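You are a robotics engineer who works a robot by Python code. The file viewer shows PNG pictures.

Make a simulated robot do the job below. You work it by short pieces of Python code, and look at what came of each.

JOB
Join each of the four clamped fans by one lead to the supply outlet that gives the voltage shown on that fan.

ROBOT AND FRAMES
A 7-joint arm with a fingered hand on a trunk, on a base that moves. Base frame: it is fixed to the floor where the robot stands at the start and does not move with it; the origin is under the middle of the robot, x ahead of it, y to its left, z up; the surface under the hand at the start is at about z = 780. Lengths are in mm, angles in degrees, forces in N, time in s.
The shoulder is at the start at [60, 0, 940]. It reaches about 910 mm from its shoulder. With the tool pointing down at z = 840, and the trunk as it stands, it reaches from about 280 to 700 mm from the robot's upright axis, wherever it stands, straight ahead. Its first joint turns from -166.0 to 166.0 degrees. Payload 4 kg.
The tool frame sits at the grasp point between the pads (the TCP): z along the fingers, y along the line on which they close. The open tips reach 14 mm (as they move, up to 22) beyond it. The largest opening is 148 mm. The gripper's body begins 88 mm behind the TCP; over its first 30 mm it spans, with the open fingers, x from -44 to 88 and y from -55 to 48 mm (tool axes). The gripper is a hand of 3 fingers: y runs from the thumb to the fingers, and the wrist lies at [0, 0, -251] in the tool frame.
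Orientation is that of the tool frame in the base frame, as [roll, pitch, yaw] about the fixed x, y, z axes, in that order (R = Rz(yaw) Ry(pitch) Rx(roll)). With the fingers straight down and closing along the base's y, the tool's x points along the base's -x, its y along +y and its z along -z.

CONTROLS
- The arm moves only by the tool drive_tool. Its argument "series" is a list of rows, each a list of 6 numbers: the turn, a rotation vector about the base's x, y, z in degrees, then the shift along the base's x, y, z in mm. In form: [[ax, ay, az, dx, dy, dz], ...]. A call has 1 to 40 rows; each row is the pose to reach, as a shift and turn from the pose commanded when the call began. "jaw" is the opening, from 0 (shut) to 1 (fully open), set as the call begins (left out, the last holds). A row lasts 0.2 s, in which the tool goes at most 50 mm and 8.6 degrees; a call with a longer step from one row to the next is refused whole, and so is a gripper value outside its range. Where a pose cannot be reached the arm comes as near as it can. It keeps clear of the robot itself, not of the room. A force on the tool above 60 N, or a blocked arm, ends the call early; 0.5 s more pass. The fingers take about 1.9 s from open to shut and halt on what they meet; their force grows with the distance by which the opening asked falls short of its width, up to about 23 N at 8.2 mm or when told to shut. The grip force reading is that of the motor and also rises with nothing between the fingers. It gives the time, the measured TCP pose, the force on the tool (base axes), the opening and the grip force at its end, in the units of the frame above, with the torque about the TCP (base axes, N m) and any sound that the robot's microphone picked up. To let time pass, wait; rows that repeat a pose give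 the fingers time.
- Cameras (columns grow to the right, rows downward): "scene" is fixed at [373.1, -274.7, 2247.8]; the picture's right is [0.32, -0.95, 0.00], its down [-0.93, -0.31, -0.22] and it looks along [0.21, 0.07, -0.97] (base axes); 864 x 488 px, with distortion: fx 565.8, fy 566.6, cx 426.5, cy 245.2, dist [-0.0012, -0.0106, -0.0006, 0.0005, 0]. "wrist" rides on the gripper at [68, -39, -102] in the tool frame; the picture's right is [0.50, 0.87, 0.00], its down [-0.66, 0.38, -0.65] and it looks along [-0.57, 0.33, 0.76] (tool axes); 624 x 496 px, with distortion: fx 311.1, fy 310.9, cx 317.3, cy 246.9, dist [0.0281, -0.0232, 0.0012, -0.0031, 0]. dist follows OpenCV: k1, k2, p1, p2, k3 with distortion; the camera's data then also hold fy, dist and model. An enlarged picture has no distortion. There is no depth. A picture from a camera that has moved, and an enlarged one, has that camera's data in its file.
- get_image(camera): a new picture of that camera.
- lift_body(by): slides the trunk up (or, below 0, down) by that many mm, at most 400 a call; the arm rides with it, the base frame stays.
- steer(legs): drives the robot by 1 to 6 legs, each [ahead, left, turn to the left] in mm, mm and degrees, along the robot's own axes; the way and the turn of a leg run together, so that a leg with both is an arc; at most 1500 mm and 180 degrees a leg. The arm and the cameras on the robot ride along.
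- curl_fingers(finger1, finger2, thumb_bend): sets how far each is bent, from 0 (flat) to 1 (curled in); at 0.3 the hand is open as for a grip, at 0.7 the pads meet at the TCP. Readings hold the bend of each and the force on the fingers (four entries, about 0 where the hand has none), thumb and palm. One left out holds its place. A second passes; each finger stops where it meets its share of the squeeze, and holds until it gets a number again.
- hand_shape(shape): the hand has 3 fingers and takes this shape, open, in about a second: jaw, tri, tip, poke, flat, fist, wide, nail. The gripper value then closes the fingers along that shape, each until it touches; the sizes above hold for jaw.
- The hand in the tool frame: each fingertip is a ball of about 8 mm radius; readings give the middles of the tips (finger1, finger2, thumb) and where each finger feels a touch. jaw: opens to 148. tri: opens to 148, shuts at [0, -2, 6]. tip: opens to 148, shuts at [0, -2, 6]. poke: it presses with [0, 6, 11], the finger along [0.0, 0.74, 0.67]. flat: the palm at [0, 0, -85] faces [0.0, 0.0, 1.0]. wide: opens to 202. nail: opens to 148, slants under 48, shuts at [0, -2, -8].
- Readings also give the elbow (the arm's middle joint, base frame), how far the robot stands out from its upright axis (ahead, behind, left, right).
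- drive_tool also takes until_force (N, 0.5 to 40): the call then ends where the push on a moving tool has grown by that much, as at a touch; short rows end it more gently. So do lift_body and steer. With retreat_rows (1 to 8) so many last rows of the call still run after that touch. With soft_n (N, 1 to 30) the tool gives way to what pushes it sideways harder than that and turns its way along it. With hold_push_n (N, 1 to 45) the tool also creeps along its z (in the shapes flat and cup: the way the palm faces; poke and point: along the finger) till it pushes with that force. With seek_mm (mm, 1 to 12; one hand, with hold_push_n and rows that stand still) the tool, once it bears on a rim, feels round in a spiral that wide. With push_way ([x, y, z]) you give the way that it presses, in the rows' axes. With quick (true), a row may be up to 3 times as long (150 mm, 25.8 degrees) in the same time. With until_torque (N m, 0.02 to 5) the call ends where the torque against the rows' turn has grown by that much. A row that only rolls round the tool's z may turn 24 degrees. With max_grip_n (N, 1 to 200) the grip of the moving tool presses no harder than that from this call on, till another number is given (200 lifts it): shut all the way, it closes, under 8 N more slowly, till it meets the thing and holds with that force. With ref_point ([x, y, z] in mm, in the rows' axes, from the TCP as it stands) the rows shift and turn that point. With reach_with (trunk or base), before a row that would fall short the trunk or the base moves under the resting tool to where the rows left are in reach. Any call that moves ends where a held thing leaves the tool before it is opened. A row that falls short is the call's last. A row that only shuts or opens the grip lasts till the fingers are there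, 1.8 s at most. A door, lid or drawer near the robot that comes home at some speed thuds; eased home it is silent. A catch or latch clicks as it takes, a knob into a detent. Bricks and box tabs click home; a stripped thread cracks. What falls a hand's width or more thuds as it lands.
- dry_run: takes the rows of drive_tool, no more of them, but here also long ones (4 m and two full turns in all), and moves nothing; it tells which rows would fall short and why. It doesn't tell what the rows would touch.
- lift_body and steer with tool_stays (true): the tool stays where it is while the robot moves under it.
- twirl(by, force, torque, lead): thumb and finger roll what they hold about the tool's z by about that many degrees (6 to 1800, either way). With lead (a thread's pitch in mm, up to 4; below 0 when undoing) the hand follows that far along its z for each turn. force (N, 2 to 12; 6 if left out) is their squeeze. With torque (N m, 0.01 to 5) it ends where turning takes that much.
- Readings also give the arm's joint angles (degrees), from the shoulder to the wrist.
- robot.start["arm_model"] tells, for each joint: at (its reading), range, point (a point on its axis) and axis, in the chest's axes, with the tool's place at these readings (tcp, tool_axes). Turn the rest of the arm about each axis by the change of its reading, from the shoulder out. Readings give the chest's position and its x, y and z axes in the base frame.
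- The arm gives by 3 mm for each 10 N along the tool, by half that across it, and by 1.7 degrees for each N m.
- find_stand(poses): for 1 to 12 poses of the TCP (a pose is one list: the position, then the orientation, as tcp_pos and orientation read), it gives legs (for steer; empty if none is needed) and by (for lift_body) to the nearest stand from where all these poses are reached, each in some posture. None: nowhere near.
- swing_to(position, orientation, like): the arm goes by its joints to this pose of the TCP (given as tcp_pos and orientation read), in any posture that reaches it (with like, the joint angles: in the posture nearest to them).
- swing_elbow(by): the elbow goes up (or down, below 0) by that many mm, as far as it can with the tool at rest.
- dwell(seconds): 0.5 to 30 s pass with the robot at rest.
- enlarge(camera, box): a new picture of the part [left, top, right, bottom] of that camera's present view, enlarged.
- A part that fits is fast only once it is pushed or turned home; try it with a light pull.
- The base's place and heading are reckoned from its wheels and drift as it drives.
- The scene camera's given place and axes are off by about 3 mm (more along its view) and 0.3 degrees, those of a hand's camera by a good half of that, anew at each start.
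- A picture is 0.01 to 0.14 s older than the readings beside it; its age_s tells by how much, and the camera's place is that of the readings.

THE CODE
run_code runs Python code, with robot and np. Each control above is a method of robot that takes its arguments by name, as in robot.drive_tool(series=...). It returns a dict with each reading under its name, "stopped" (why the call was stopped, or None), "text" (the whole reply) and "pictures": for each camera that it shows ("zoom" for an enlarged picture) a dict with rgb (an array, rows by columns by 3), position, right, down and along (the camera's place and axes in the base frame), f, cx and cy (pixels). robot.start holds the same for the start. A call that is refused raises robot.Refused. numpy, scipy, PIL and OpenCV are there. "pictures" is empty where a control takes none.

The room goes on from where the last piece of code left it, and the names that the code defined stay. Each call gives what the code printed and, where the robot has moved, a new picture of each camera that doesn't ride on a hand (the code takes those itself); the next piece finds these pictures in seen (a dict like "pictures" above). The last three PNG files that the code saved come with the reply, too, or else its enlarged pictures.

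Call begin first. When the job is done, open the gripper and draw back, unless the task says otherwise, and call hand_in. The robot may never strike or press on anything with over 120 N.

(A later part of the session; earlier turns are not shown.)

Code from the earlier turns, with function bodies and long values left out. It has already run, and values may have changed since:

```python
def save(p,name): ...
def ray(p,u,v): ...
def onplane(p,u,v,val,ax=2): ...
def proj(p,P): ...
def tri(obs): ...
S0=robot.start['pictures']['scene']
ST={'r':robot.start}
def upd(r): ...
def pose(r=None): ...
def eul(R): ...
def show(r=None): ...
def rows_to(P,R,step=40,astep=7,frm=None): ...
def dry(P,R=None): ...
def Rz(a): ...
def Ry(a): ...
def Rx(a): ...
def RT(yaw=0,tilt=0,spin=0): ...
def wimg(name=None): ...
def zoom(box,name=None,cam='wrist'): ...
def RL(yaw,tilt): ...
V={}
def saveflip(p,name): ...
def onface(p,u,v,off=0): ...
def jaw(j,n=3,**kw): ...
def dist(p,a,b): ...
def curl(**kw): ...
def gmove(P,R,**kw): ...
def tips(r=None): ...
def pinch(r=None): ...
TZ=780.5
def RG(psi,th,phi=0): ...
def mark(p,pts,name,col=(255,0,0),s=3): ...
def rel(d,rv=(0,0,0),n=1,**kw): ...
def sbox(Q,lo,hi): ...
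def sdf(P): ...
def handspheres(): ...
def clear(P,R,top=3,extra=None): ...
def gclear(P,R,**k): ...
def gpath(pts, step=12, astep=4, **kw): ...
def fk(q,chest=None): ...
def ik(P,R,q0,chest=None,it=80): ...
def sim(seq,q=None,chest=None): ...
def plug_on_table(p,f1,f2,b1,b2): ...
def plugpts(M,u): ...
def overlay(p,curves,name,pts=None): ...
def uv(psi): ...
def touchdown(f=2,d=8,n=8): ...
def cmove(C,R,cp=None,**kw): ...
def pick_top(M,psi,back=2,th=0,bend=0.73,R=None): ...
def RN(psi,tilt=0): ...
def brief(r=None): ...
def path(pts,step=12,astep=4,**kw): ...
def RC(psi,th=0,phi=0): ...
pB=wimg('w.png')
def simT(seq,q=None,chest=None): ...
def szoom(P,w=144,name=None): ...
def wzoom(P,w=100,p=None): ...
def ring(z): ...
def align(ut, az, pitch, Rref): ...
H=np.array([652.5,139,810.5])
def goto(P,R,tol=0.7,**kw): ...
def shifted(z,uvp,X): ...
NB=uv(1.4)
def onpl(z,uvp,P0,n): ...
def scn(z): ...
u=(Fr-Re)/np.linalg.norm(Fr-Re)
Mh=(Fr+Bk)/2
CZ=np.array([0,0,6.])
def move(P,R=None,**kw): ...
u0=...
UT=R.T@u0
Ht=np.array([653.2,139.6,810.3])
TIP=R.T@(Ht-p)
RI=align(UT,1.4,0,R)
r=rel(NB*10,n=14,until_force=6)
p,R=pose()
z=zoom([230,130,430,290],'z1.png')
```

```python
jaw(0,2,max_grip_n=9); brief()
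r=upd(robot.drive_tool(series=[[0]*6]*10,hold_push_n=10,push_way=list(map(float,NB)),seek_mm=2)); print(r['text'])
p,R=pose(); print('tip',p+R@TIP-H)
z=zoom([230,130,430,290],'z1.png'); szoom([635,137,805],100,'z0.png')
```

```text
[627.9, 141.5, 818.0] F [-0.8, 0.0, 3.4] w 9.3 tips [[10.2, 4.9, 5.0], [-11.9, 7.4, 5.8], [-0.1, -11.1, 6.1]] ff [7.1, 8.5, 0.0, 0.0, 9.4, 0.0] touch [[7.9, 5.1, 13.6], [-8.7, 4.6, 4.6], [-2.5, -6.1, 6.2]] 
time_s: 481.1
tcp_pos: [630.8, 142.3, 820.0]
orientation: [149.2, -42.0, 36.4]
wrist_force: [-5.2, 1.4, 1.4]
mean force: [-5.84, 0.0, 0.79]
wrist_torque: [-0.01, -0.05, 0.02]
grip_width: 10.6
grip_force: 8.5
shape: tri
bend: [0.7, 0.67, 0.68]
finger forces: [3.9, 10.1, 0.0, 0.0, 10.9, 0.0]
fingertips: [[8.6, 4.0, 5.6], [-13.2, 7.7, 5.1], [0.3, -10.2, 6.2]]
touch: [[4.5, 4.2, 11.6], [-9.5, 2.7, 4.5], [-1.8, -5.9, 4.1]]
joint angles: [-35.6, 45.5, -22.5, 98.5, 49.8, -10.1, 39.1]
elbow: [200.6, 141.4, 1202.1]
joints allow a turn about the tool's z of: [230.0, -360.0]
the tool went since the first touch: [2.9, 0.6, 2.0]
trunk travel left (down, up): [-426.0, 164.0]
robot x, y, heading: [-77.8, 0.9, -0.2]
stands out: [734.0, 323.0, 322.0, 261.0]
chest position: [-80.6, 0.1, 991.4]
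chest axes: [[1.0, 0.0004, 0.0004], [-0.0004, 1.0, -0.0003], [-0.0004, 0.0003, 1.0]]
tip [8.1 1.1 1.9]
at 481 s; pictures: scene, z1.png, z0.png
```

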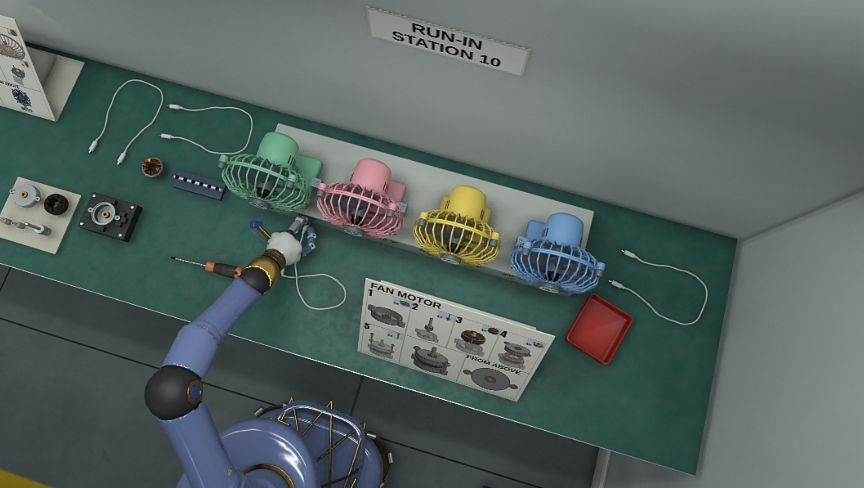

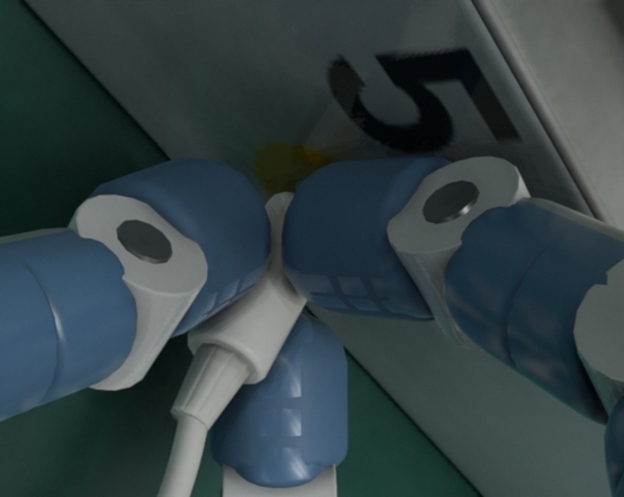

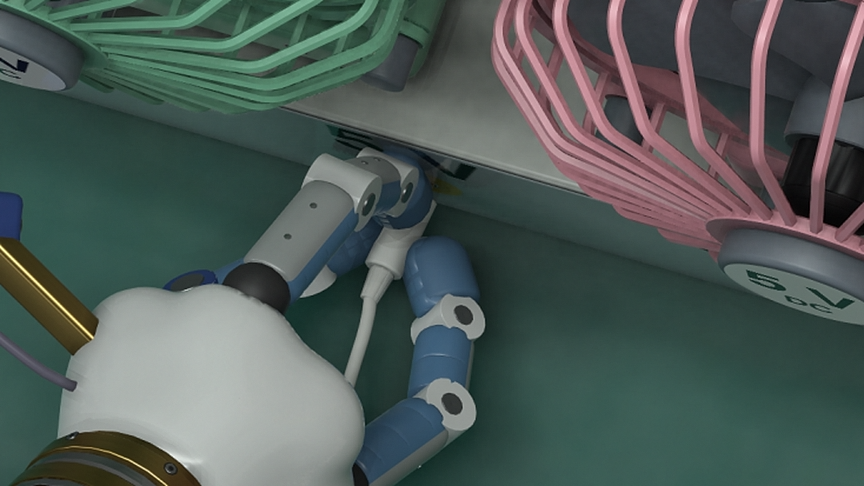

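```python
zs=scn(szoom([635,137,805],100)); zH=zoom([230,130,430,290])
Bk,e2=tri([(zs,384,270),(zH,222,360)]); Re,e3=tri([(zs,371,297),(zH,190,415)])
print(Bk-H,Re-H,e2,e3)
u=(H-Re)/np.linalg.norm(H-Re); print('az',np.degrees(np.arctan2(u[1],u[0])),'up',np.degrees(np.arcsin(u[2])),'depth',35.3-np.linalg.norm(Bk-H))
overlay(zs,plugpts(Bk+12.7*u,u),'z0.png'); overlay(zH,plugpts(Bk+12.7*u,u),'z1.png')
```

```text
[-30.2   1.2   2.7] [-39.5   1.6   3.8] [0.3, 0.3] [0.4, 0.4]
az -2.2983678404068 up -5.538698845265083 depth 4.926923696014178
at 481 s; pictures: z0.png, z1.png
```

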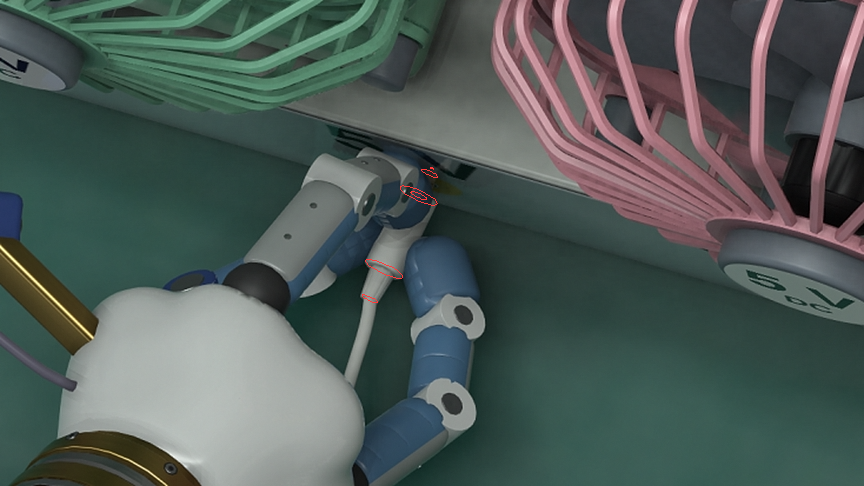

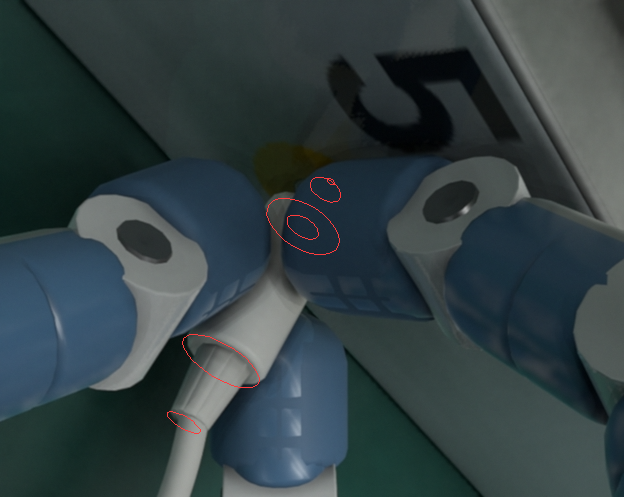

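```python
rel([-1,-1.7,-2.2],n=3); brief()
r=upd(robot.drive_tool(series=[[0]*6]*10,hold_push_n=12,push_way=list(map(float,NB)))); print(r['text'])
zH=zoom([230,130,430,290],'z1.png'); zs=scn(szoom([635,137,805],100,'z0.png'))
```

```text
[631.9, 141.5, 818.4] F [-4.4, 3.0, 4.3] w 10.6 tips [[9.3, 4.6, 4.8], [-13.2, 7.7, 5.1], [0.3, -10.2, 6.2]] ff [6.8, 10.0, 0.0, 0.0, 11.1, 0.0] touch [[5.4, 4.0, 12.3], [-10.1, 2.8, 4.5], [-2.1, -6.6, 6.6]] 
time_s: 484.7
tcp_pos: [632.6, 141.7, 819.7]
orientation: [149.3, -42.0, 36.5]
wrist_force: [-11.9, 1.3, 5.5]
mean force: [-10.48, 1.86, 5.48]
wrist_torque: [0.01, -0.03, 0.05]
grip_width: 9.8
grip_force: 8.9
shape: tri
bend: [0.7, 0.67, 0.68]
finger forces: [6.5, 11.3, 0.0, 0.0, 11.5, 0.1]
fingertips: [[7.7, 5.1, 5.2], [-13.7, 6.5, 5.3], [-0.7, -11.2, 6.5]]
touch: [[4.7, 3.9, 12.6], [-10.3, 2.7, 4.4], [-2.1, -6.0, 6.5]]
joint angles: [-35.3, 45.8, -22.3, 98.0, 49.7, -10.0, 39.1]
elbow: [203.3, 143.5, 1198.7]
joints allow a turn about the tool's z of: [230.0, -360.0]
trunk travel left (down, up): [-426.0, 164.0]
robot x, y, heading: [-77.8, 0.8, -0.2]
stands out: [735.0, 323.0, 322.0, 261.0]
chest position: [-81.7, 0.6, 990.5]
chest axes: [[1.0, 0.0003, 0.0013], [-0.0003, 1.0, -0.0002], [-0.0013, 0.0002, 1.0]]
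at 485 s; pictures: scene, z1.png, z0.png
```

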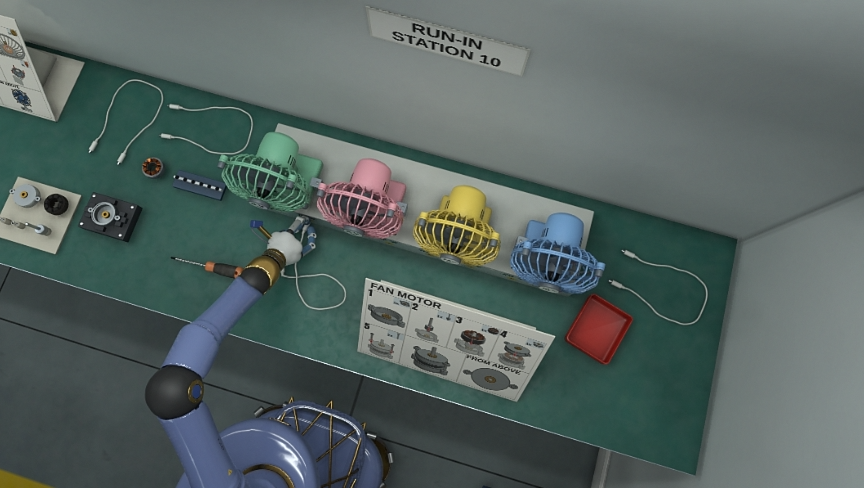

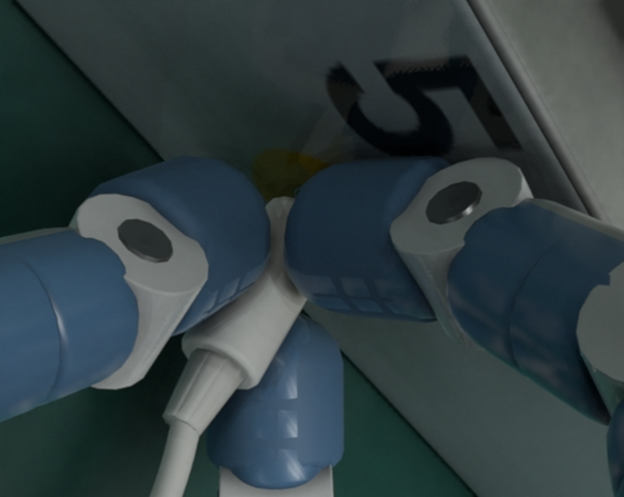

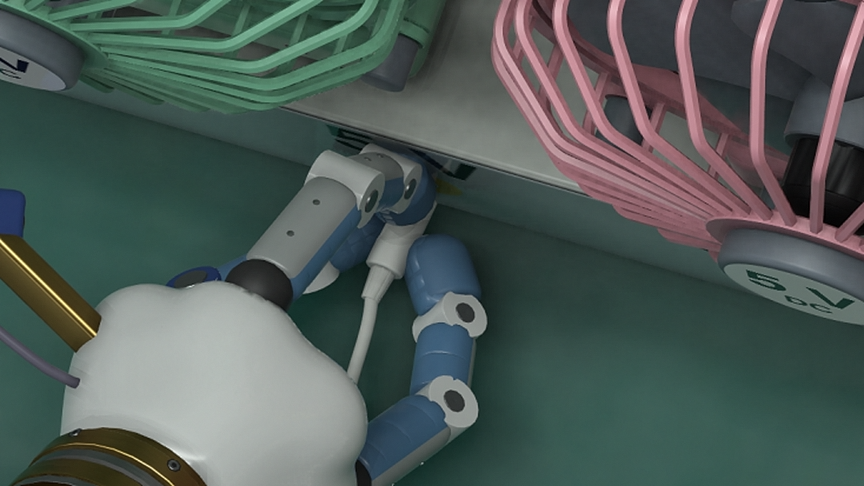

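```python
rel([-3.5,0.3,1],n=3); brief()
jaw(0.16,3); brief()
rel([-25,0,25],n=4)
zA=wzoom([635,138,809],110); save(zA,'z1.png')
rel([-30,0,15],n=3)
zs=scn(szoom([635,137,805],100,'z0.png'))
```

```text
[631.2, 140.9, 819.0] F [-3.0, 1.6, 1.1] w 9.8 tips [[8.6, 4.4, 4.7], [-13.4, 7.0, 5.2], [-0.7, -11.2, 6.5]] ff [3.5, 9.9, 0.0, 0.0, 11.0, 0.1] touch [[4.7, 4.7, 11.6], [-10.0, 2.6, 4.4], [-2.1, -6.1, 6.5]] 
[629.0, 142.2, 819.0] F [-6.5, -0.4, -2.1] w 24.3 tips [[15.5, 8.3, 4.9], [-16.5, 9.8, 6.2], [-0.3, -19.8, 6.0]] ff [6.7, 0.0, 0.0, 0.1, 0.1, 0.0] touch [[33.8, 19.0, -2.6], None, None]
at 490 s; pictures: scene, z1.png, z0.png
```

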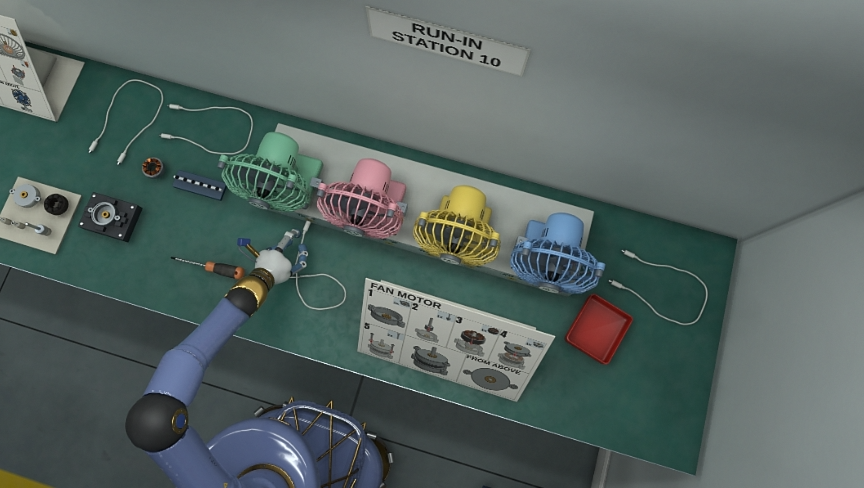

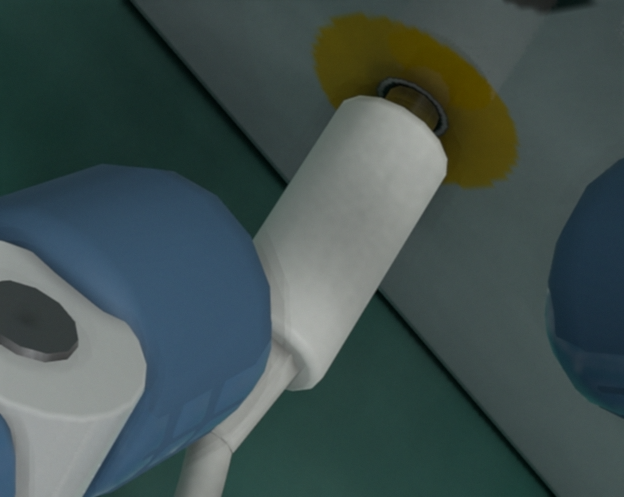

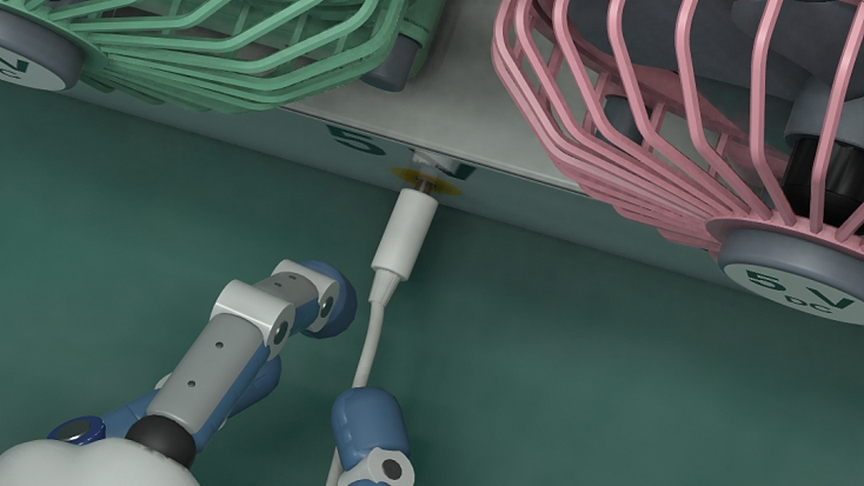

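```python
Bk,e2=tri([(zs,388,273),(zA,268,350)]); Fr,e3=tri([(zs,419,196),(zA,393,141)])
print(Bk-H,Fr-H,e2,e3,np.linalg.norm(Fr-Bk)); u=(Fr-Bk)/np.linalg.norm(Fr-Bk); print('az',np.degrees(np.arctan2(u[1],u[0])),'up',np.degrees(np.arcsin(u[2])))
overlay(zs,plugpts(H-17.2*NB,NB),'z0.png'); overlay(zA,plugpts(H-17.2*NB,NB),'z1.png')
for th in (72,75,78): print(th,clear(H-26*NB-RC(1.4,th)@CZ,RC(1.4,th)))
```

```text
[-30.9  -0.4   3.3] [-5.1  0.   1.1] [0.3, 0.3] [0.2, 0.2] 25.899919105178927
az 0.8697252465470534 up -4.950265187751063
72 [(9, 'table', 'fing'), (23, 'supply', 'fing'), (33, 'fanbase', 'fing')]
75 [(7, 'table', 'fing'), (25, 'supply', 'fing'), (35, 'fanbase', 'fing')]
78 [(3, 'table', 'body'), (27, 'supply', 'fing'), (37, 'fanbase', 'fing')]
at 490 s; pictures: z0.png, z1.png
```

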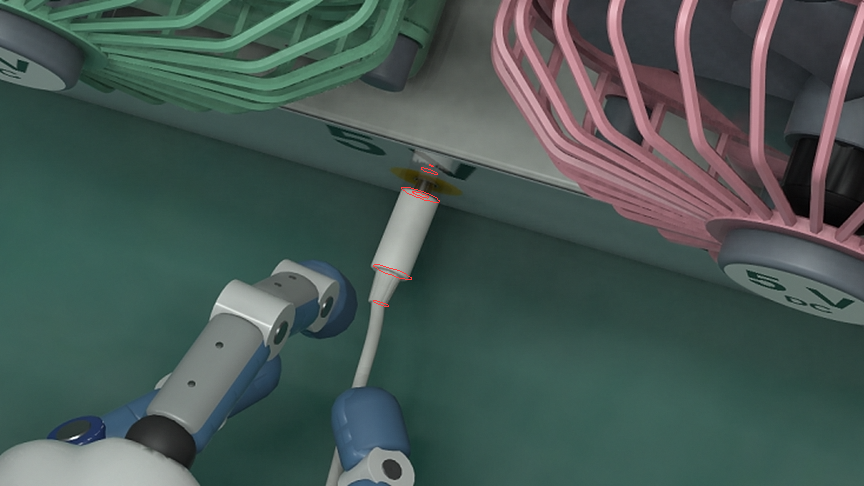

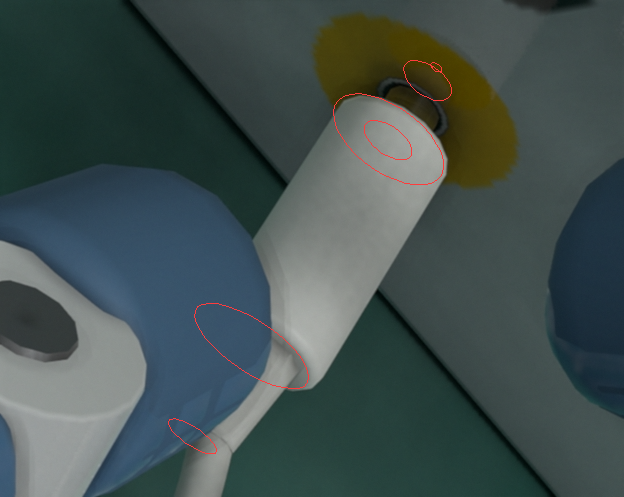

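```python
R=RC(1.4,73); C=H+[-23,-0.5,1.0]
path([(C-R@CZ+[-25,0,35],R)],step=10,astep=4); print(ST['r']['joint angles'])
goto(C-R@CZ+[-3,0,16],R,step=8)
r=move(C-R@CZ,R,step=3,until_force=2.5); brief()
zH=zoom([230,130,430,290],'z1.png')
r=upd(robot.drive_tool(series=[[0]*6]*6,jaw=0,max_grip_n=10,soft_n=1.5)); brief()
zH=zoom([230,130,430,290],'z2.png'); zs=scn(szoom([635,137,805],100,'z0.png'))
```

```text
t 492.1 pos [599.5, 139.6, 847.8] ori [121.9, -55.6, 64.0] F [-0.1, 0.0, 0.1] T [0.02, -0.01, -0.01] w 24.8 gf 0.1 ff [0.1, 0.0, 0.0, 0.0, 0.1, 0.0] stop None
[-26.8, 43.2, -8.8, 116.6, 21.1, -51.3, 58.1]
[-26.8, 43.2, -8.8, 116.6, 21.1, -51.3, 58.1]
t 495.9 pos [624.5, 138.4, 813.8] ori [121.2, -56.0, 65.0] F [0.7, 0.6, 0.4] T [0.01, 0.0, -0.02] w 24.8 gf 0.1 ff [0.0, 0.0, 0.0, 0.0, 0.1, 0.0] stop None
[624.5, 138.4, 813.8] F [0.7, 0.6, 0.4] w 24.8 tips [[17.7, 10.4, 5.4], [-16.5, 9.8, 6.2], [-0.3, -19.8, 6.0]] ff [0.0, 0.0, 0.0, 0.0, 0.1, 0.0] touch None 
[624.6, 138.5, 813.7] F [1.3, 0.0, -0.5] w 8.1 tips [[9.1, 6.3, 5.0], [-11.5, 7.0, 5.8], [0.6, -9.0, 6.2]] ff [4.9, 6.2, 0.0, 0.0, 6.9, 0.1] touch [[5.1, 4.2, 6.0], [-6.0, 3.3, 5.1], [-0.8, -4.8, 6.2]]
at 499 s; pictures: scene, z1.png, z2.png, z0.png
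```

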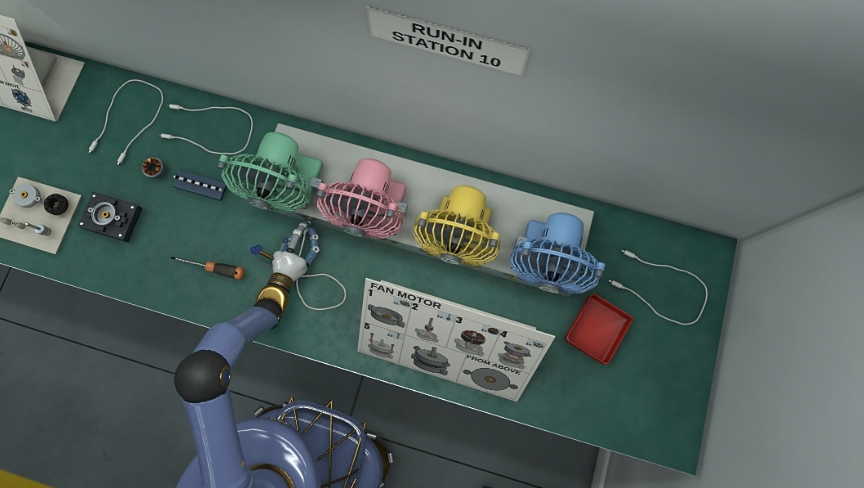

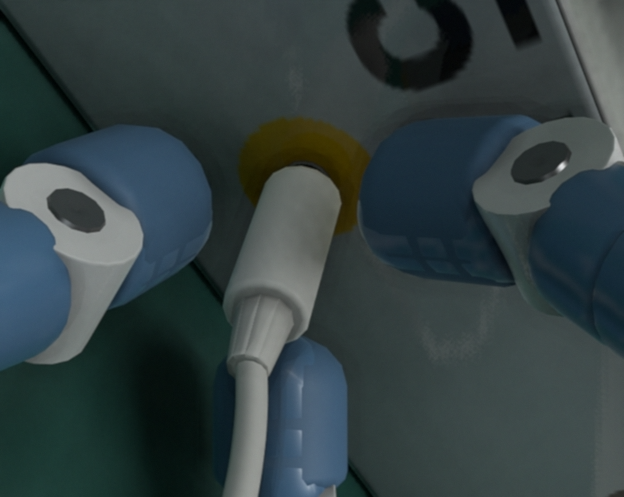

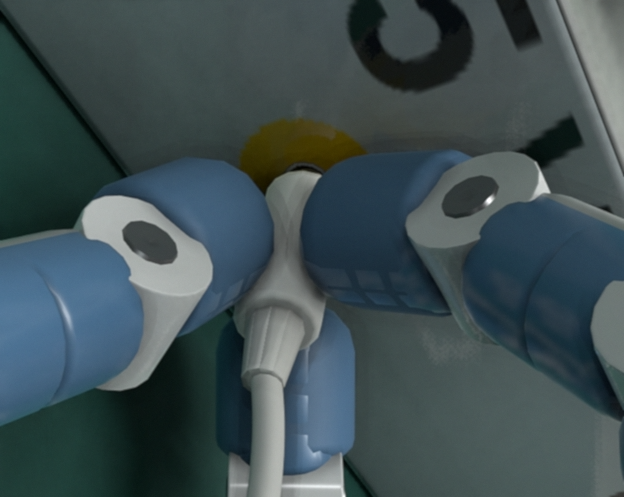

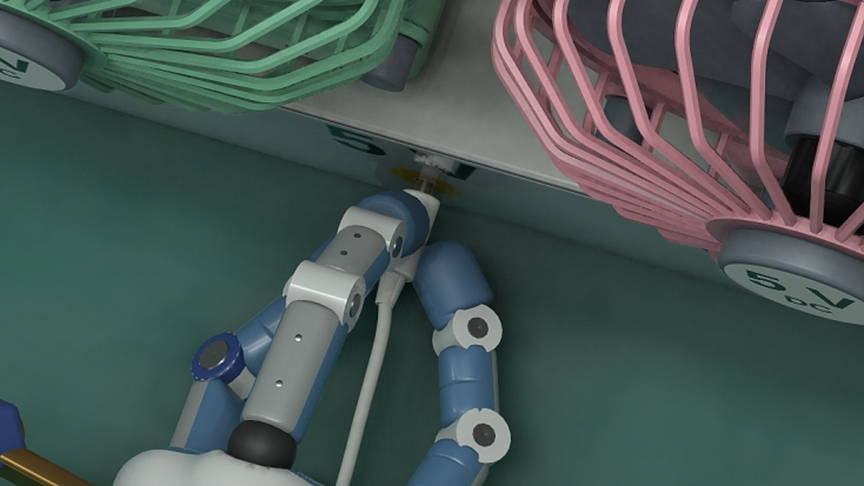

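```python
jaw(0,2,max_grip_n=14); brief()
def sounds(r): return [l for l in r['text'].split('\n') if any(w in l for w in ('sound','click','heard','thud'))]
for i in range(6):
    r=upd(robot.drive_tool(series=[list(map(float,np.r_[0,0,0,NB*d])) for d in (0.7,1.4,1.4,1.4)]))
    print(r['tcp_pos'],r.get('mean force'),r['finger forces'],sounds(r),r['stopped'])
    if r['wrist_force'][0]<-17 or r['stopped']: break
zH=zoom([230,130,430,290],'z2.png'); zs=scn(szoom([635,137,805],100,'z0.png'))
```

```text
[624.5, 138.5, 813.8] F [0.7, 0.0, 0.2] w 7.3 tips [[9.1, 6.3, 5.0], [-11.5, 7.0, 5.8], [0.6, -9.0, 6.2]] ff [7.6, 8.6, 0.0, 0.0, 9.2, 0.1] touch [[5.4, 3.0, 6.0], [-5.7, 4.1, 4.1], [-0.3, -5.1, 5.9]] 
[625.3, 138.8, 813.9] [-2.45, 1.28, 0.01] [11.2, 12.4, 0.1, 0.0, 13.7, 0.0] [] None
[625.6, 138.8, 813.8] [-5.5, 0.93, 0.18] [12.3, 12.9, 0.0, 0.0, 14.2, 0.0] [] None
[625.8, 139.0, 813.8] [-7.53, 0.36, 0.18] [12.7, 13.3, 0.1, 0.0, 14.3, 0.1] [] None
[625.7, 138.9, 813.7] [-8.82, 0.29, 1.12] [13.3, 13.3, 0.1, 0.1, 15.2, 0.1] [] None
[626.1, 137.7, 812.2] [-10.15, 1.0, 1.05] [14.1, 14.7, 0.0, 0.1, 15.8, 0.0] [] None
[627.6, 139.2, 813.2] [-8.9, 0.45, 0.51] [13.6, 14.5, 0.0, 0.0, 15.4, 0.1] [] None
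at 505 s; pictures: scene, z2.png, z0.png
```

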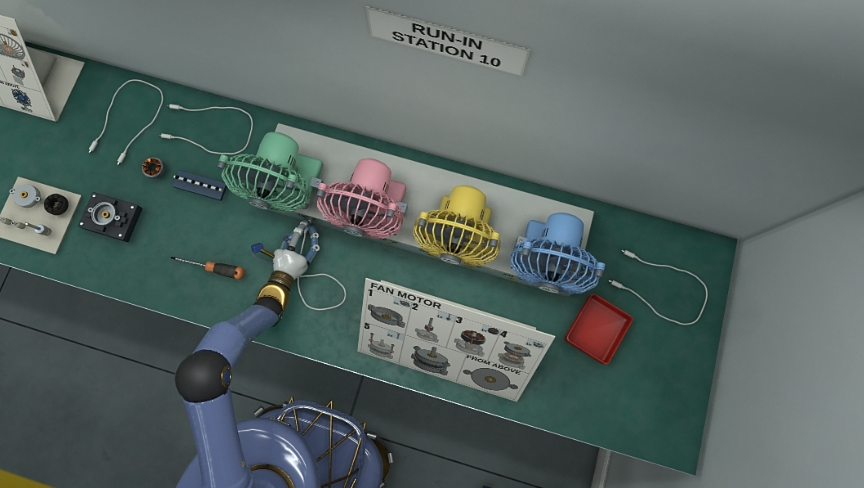

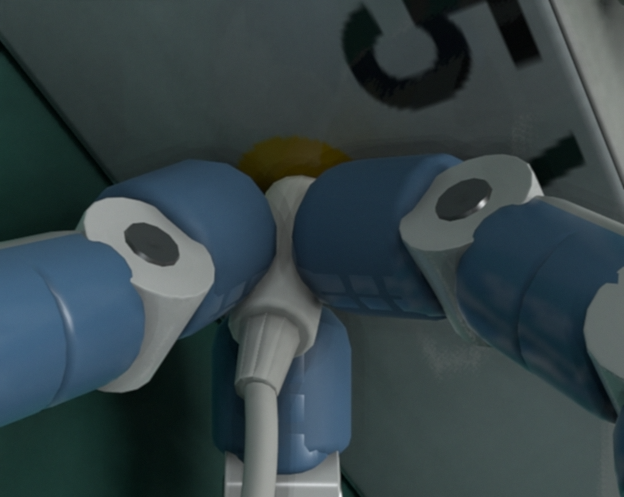

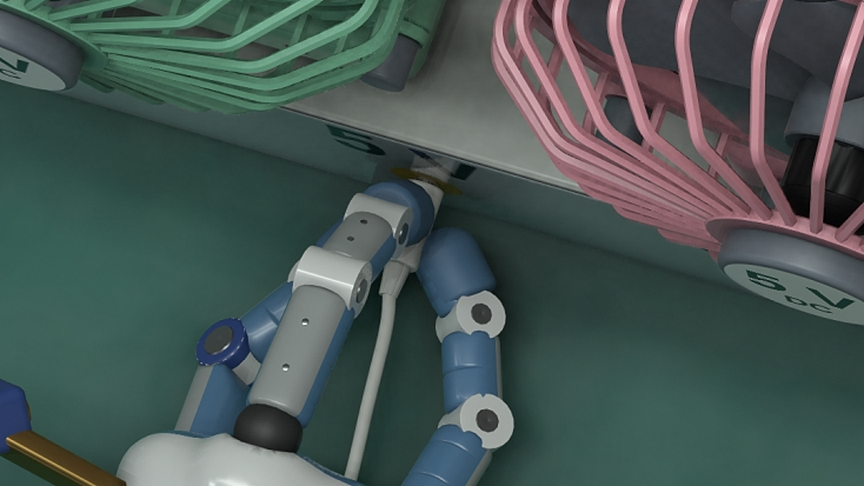

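```python
def pushhome(n,lim=17,steps=8,d=1.4):
    for i in range(steps):
        r=upd(robot.drive_tool(series=[list(map(float,np.r_[0,0,0,n*k*d])) for k in (0.5,1,1,1)]))
        print(r['tcp_pos'],r.get('mean force'),r['finger forces'],r['fingertips'][0],sounds(r),r['stopped'])
        if np.dot(r.get('mean force') or r['wrist_force'],n)<-lim or r['stopped']: break
    return r
r=pushhome(NB,17,7)
zH=zoom([230,130,430,290],'z2.png'); zs=scn(szoom([635,137,805],100,'z0.png'))
```

```text
[630.7, 139.3, 813.7] [-9.63, 0.28, 0.67] [13.7, 14.5, 0.0, 0.1, 15.3, 0.0] [8.9, 5.9, 5.2] ['heard: snap'] None
[629.7, 139.8, 814.1] [-12.92, -0.03, 0.45] [14.0, 15.3, 0.0, 0.1, 15.8, 0.1] [8.9, 5.9, 5.2] [] None
[630.1, 139.7, 814.0] [-16.34, 0.68, 0.19] [14.8, 15.3, 0.1, 0.0, 16.9, 0.1] [8.9, 5.9, 5.2] [] None
[630.1, 139.7, 813.9] [-16.34, 0.89, 0.35] [15.1, 15.5, 0.1, 0.0, 16.5, 0.1] [8.9, 5.9, 5.2] [] None
[632.0, 139.2, 814.8] [-17.12, -0.14, 0.14] [15.5, 16.3, 0.1, 0.0, 17.0, 0.0] [8.5, 4.5, 4.9] [] None
at 510 s; pictures: scene, z2.png, z0.png
```

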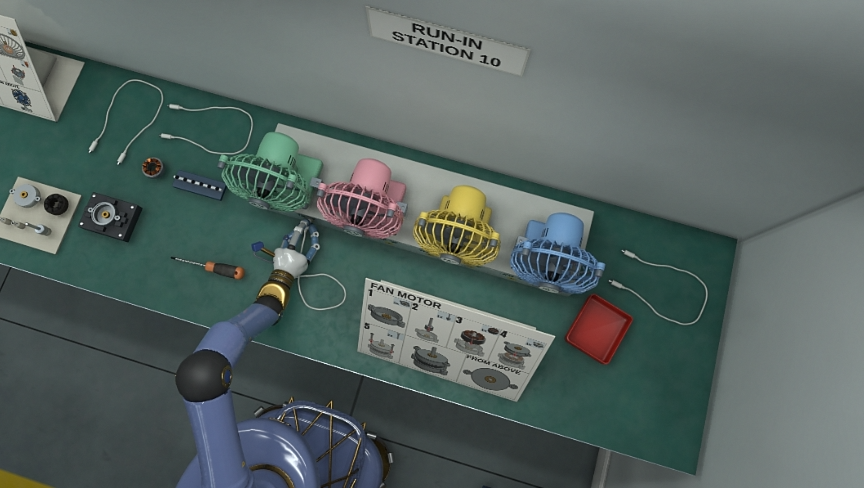

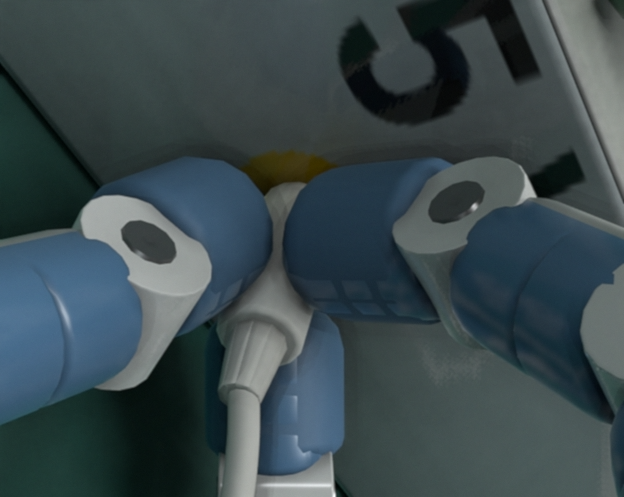

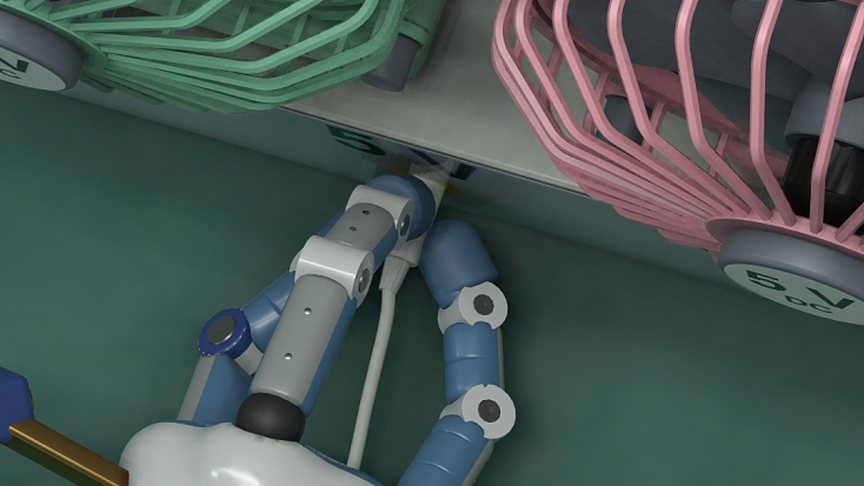

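```python
def unload(n):
    for i in range(5):
        f=np.dot(ST['r'].get('mean force') or ST['r']['wrist_force'],n)
        if f>-2.5: break
        d=min(3,-f*0.25)
        r=upd(robot.drive_tool(series=[list(map(float,np.r_[0,0,0,-n*k*d])) for k in (0.5,1,1,1)]))
    print('unloaded',ST['r'].get('mean force'))
unload(NB)
jaw(0.16,3); brief()
rel([-12,0,6],n=2); rel([-30,0,40],n=4)
zA=wzoom([635,138,809],130); save(zA,'z1.png')
rel([-30,0,15],n=3)
zs=scn(szoom([635,137,805],100,'z0.png'))
```

```text
unloaded [-1.68, 1.39, -0.65]
[630.3, 137.6, 813.7] F [-0.3, -0.5, 0.0] w 23.5 tips [[15.9, 8.9, 5.6], [-16.9, 10.1, 6.8], [0.5, -20.0, 7.1]] ff [0.1, 0.0, 0.0, 0.0, 0.1, 0.0] touch None
at 518 s; pictures: scene, z1.png, z0.png
```

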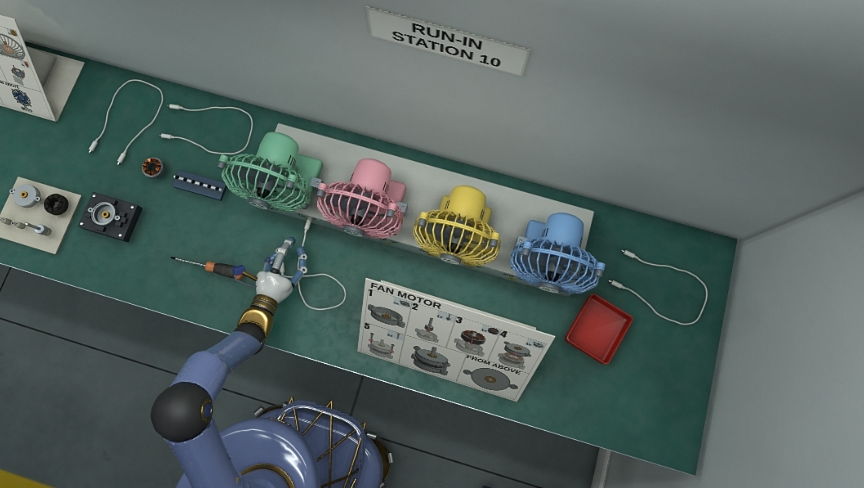

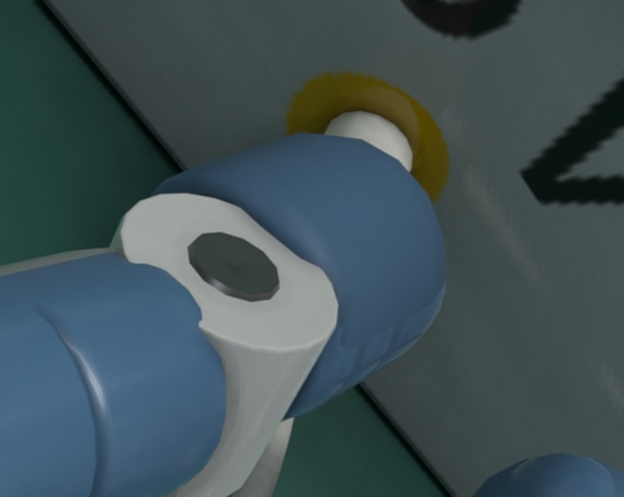

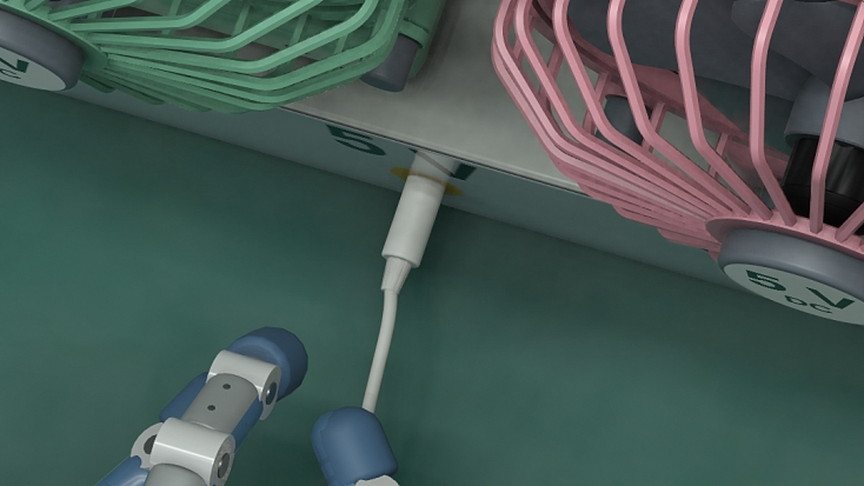

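```python
path([([480,120,950],RC(1.4,40)),([400,100,1050],RC(0,0))],step=20,astep=6)
upd(robot.hand_shape(shape='jaw'))
r=upd(robot.lift_body(by=150)); show()
move([330,-50,1200],RL(-100,10)); print(ST['r']['joint angles'])
g=wimg(); saveflip(g,'w.png')
print(onplane(S0,600,452,0),onplane(S0,590,487,0),onplane(S0,572,486,0),onplane(S0,572,486,900))
zoom([460,380,720,488],'z0.png',cam='scene')
```

```text
t 522.2 pos [401.8, 100.2, 1048.6] ori [179.9, 0.2, 30.2] F [-0.2, 0.0, 0.6] T [-0.01, 0.01, 0.0] w 23.5 gf 0.1 ff [0.0, 0.1, 0.0, 0.1, 0.0, 0.0] stop None
[-58.8, 20.4, -60.2, 86.0, 17.6, 83.9, 58.1]
t 525.6 pos [401.6, 100.5, 1199.3] ori [179.8, 0.2, 30.2] F [-0.3, 0.3, -0.4] T [-0.01, -0.01, 0.01] w 147.6 gf 0.0 ff [0.0, 0.0, 0.1, 0.0, 0.1, 0.0] stop None
t 527.7 pos [328.9, -52.0, 1201.6] ori [175.1, 8.4, 49.4] F [0.1, 0.6, 0.2] T [0.0, 0.0, -0.04] w 147.7 gf 0.0 ff [0.0, 0.1, 0.1, 0.0, 0.1, 0.0] stop None
[-63.2, -1.3, -63.8, 102.2, -10.9, 80.2, 41.9]
[ 308.  -984.4    0. ] [ 176.7 -980.2    0. ] [ 159.  -915.7    0. ] [ 244.7 -659.   900. ]
at 528 s; pictures: scene, w.png, z0.png
```

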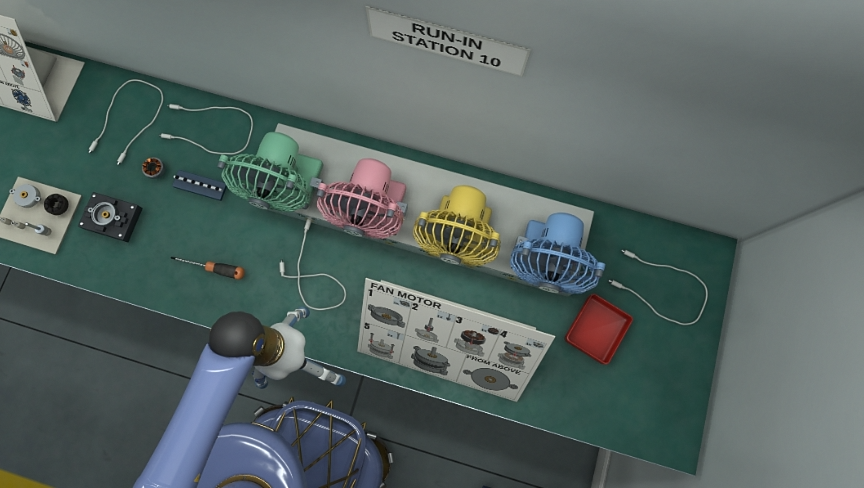

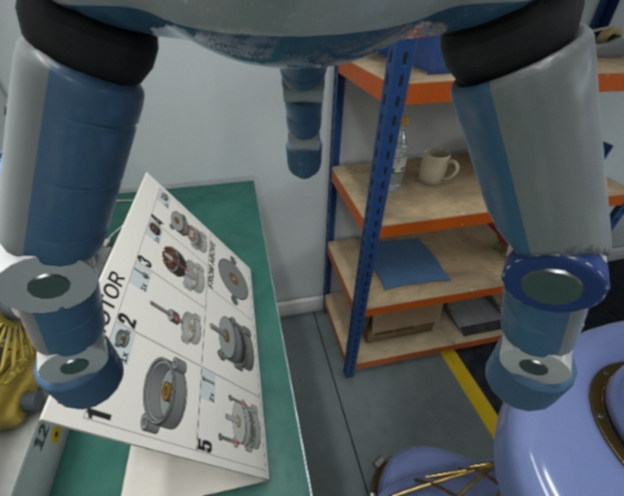

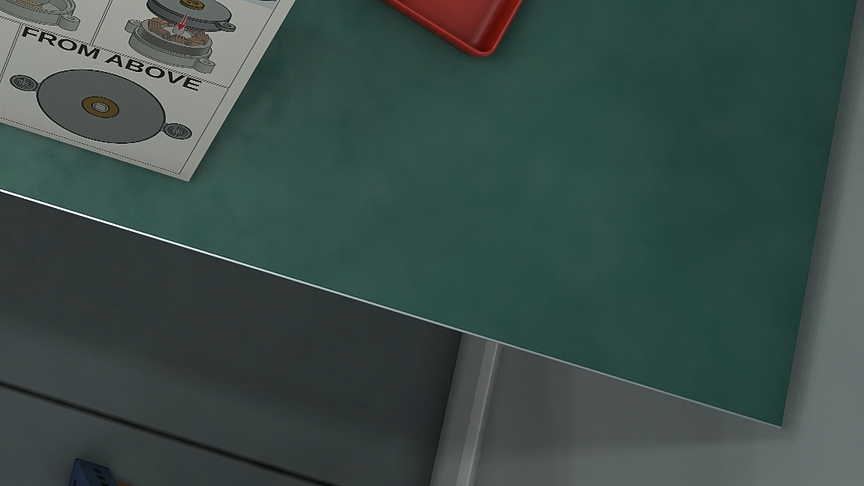

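```python
def fl(u,v): return 623-u,495-v
print('front post foot',onplane(g,*fl(349,377),0),'rear post foot',onplane(g,*fl(327,312),0),'wall foot',onplane(g,*fl(290,316),0))
print('lowest shelf front edge',onplane(g,*fl(440,352),90),onplane(g,*fl(358,367),90))
print('table corner',onplane(g,*fl(254,181),TZ))
print(ST['r']['stands out'],ST['r']['robot x, y, heading'],ST['r']['elbow'])
```

```text
front post foot [  36.3 -601.5    0. ] rear post foot [  47.5 -962.5    0. ] wall foot [ 241.  -970.8    0. ]
lowest shelf front edge [-357.8 -597.5   90. ] [   8.9 -591.7   90. ]
table corner [ 345.  -958.6  780.5]
[497.0, 323.0, 322.0, 261.0] [-77.8, 0.8, -0.2] [11.0, -7.4, 1476.3]
at 528 s; pictures: none, as the robot has not moved
```

```python
print('leg foot',onplane(pB,265,47,0),onplane(pB,437,255,0),onplane(pB,430,297,0),onplane(pB,472,350,0))
move([400,50,1150],RL(-60,0),quiet=True)
r=upd(robot.steer(legs=[[-120,0,0]],tool_stays=True)); print(r['robot x, y, heading'])
r=upd(robot.lift_body(by=-200,tool_stays=True)); show(); print(r['joint angles'])
P=np.array([190,120,760.]); Rl=RL(-50,20)
simT([([300,100,950],RL(-50,10)),(P,Rl)])
```

```text
leg foot [419.  -16.9   0. ] [410.6 930.6   0. ] [ 554.8 1152.8    0. ] [ 588.  1720.1    0. ]
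[-200.6, -1.2, -0.0]
t 534.9 pos [401.4, 52.4, 1149.0] ori [-180.0, 0.0, 89.9] F [0.4, 0.6, 0.1] T [0.02, 0.01, 0.05] w 147.7 gf 0.2 ff [0.0, 0.1, 0.0, 0.0, 0.0, 0.0] stop None
[-18.5, 43.9, -44.7, 31.6, 31.4, 110.8, -4.4]
[308.5 100.6 944.8] q [-58.   25.7 -50.9 104.4  13.5  54.4  -6.6] err 0.0 elbow [ -26.7  127.2 1325.6] minclear (169, 'table', 'fing')
[199.  120.  755.7] q [-70.6  40.6 -41.1 132.6  21.7  14.6   6.2] err 0.0 elbow [ -36.6  219.1 1270.1] minclear (84, 'table', 'fing')
at 535 s; pictures: scene
```

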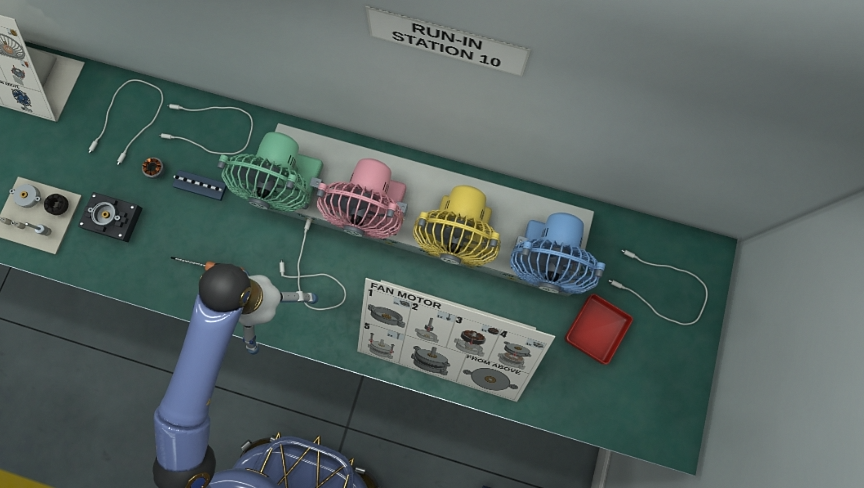

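```python
print(ST['r']['chest position'])
path([([250,100,950],RL(-50,10)),([190,120,800],RL(-50,15))],step=20,astep=6)
r=upd(robot.lift_body(by=-150)); show()
g2=wimg(); saveflip(g2,'w.png'); print(g2['position'])
r=upd(robot.lift_body(by=150))
move([230,100,950],RL(-50,10))
```

```text
[-199.0, 1.1, 1032.0]
t 539.7 pos [188.0, 119.7, 798.8] ori [172.5, 13.0, 98.8] F [-0.7, -0.4, 0.9] T [0.03, 0.05, 0.0] w 147.7 gf 0.0 ff [0.1, 0.0, 0.0, 0.0, 0.0, 0.0] stop None
[-67.8, 31.1, -42.2, 132.6, 15.4, 21.7, 6.5]
t 542.0 pos [189.8, 120.1, 650.7] ori [172.5, 12.8, 98.8] F [0.1, 0.2, 0.5] T [-0.02, 0.03, 0.02] w 147.7 gf 0.1 ff [0.0, 0.1, 0.0, 0.0, 0.1, 0.0] stop None
[123.4 200.7 728.6]
t 545.6 pos [231.0, 99.7, 949.9] ori [174.8, 8.9, 100.0] F [0.2, 1.0, -0.3] T [0.02, 0.0, 0.03] w 147.7 gf 0.0 ff [0.0, 0.0, 0.0, 0.0, 0.0, 0.0] stop None
at 546 s; pictures: scene, w.png
```

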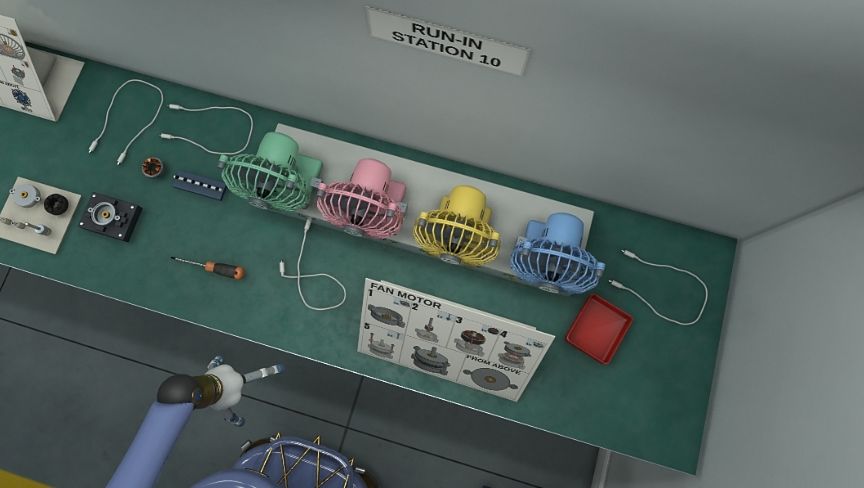

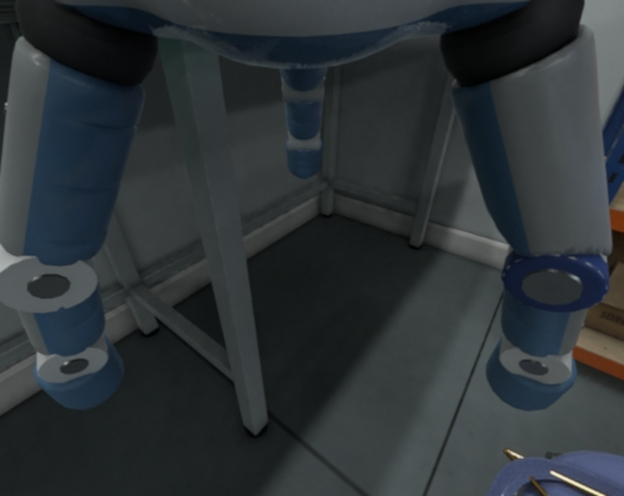

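```python
k=260/864
pts=[(170+u*k,340+v*k-0) for u,v in [(170,270),(250,182),(350,150),(440,168),(510,240),(545,350),(540,450)]]
for z in (680,720,760,800):
    X=np.array([onplane(S0,u,v,z) for u,v in pts])[:,:2]
    A=np.c_[2*X,np.ones(len(X))]; s=np.linalg.lstsq(A,(X**2).sum(1),rcond=None)[0]
    print(z,s[:2],np.sqrt(s[2]+s[0]**2+s[1]**2),np.linalg.norm(X,axis=1))
f=V['f']
for uvp in [(304,195),(310,230),(360,268),(430,280)]:
    o,w=ray(f,*fl(*uvp)); ts=np.arange(100,900,5.); Q=o+ts[:,None]*w; i=np.argmin(np.hypot(Q[:,0]-0,Q[:,1])); print(uvp,Q[i],np.hypot(*Q[i,:2]))
print(robot.find_stand(poses=[[747,-662,780,*map(float,eul(RN(90)))]])['text'])
```

```text
680 [61.6 45.4] 163.6762146422495 [222.  239.5 240.5 229.2 198.1 159.3 133.8]
720 [69.6 37.2] 159.50026835720678 [213.8 235.4 240.2 232.  204.  167.1 140.7]
760 [77.5 29. ] 155.32432207216402 [206.3 231.9 240.4 235.2 209.9 174.8 147.8]
800 [85.5 20.9] 151.14837578712138 [199.5 229.1 241.  238.6 216.  182.5 155.1]
(304, 195) [200.9 -70.  667.1] 212.696589796936
(310, 230) [186.6 -72.2 563.7] 200.05177338902016
(360, 268) [ 57.7 -41.3 407.3] 71.01824199953376
(430, 280) [-55.8  76.8 456.3] 94.89697951526786
legs: [[525.0, -375.0, 0.0]]
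by: -200.0
at 546 s; pictures: scene
```

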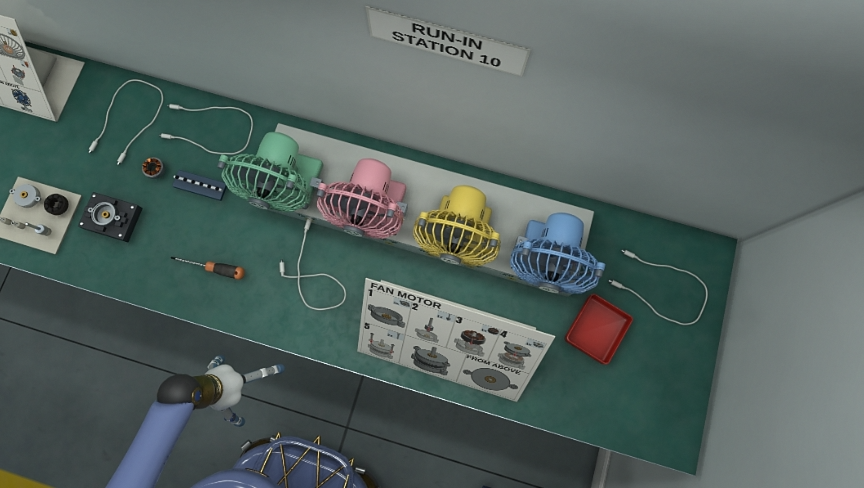

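```python
simT([([150,330,950],RL(-100,10)),([60,420,850],RL(-105,20))])
path([([150,330,950],RL(-100,10)),([60,420,850],RL(-105,20))],step=20,astep=6)
g3=wimg(); saveflip(g3,'w.png'); print(g3['position'],ST['r']['chest position'],ST['r']['stands out'])
```

```text
[156.  323.9 944.8] q [-88.8  34.5 -52.8  94.1  21.4  72.8  71.6] err 0.0 elbow [-104.7  208.8 1297.7] minclear (186, 'table', 'fing')
[ 65.2 412.6 845.7] q [-93.1  53.8 -45.   80.5  28.9  79.4  89.8] err 0.0 elbow [-127.8  288.2 1210.9] minclear (203, 'table', 'fing')
t 550.5 pos [60.2, 420.2, 850.8] ori [169.7, 17.0, 43.6] F [0.0, -0.7, 1.0] T [0.0, 0.02, -0.01] w 147.7 gf 0.1 ff [0.0, 0.1, 0.0, 0.1, 0.1, 0.0] stop None
[-93.8, 53.7, -46.2, 81.1, 29.5, 79.2, 89.1]
[ 86.9 524.9 920.9] [-198.2, 0.2, 1032.2] [348.0, 321.0, 563.0, 261.0]
at 550 s; pictures: scene, w.png
```

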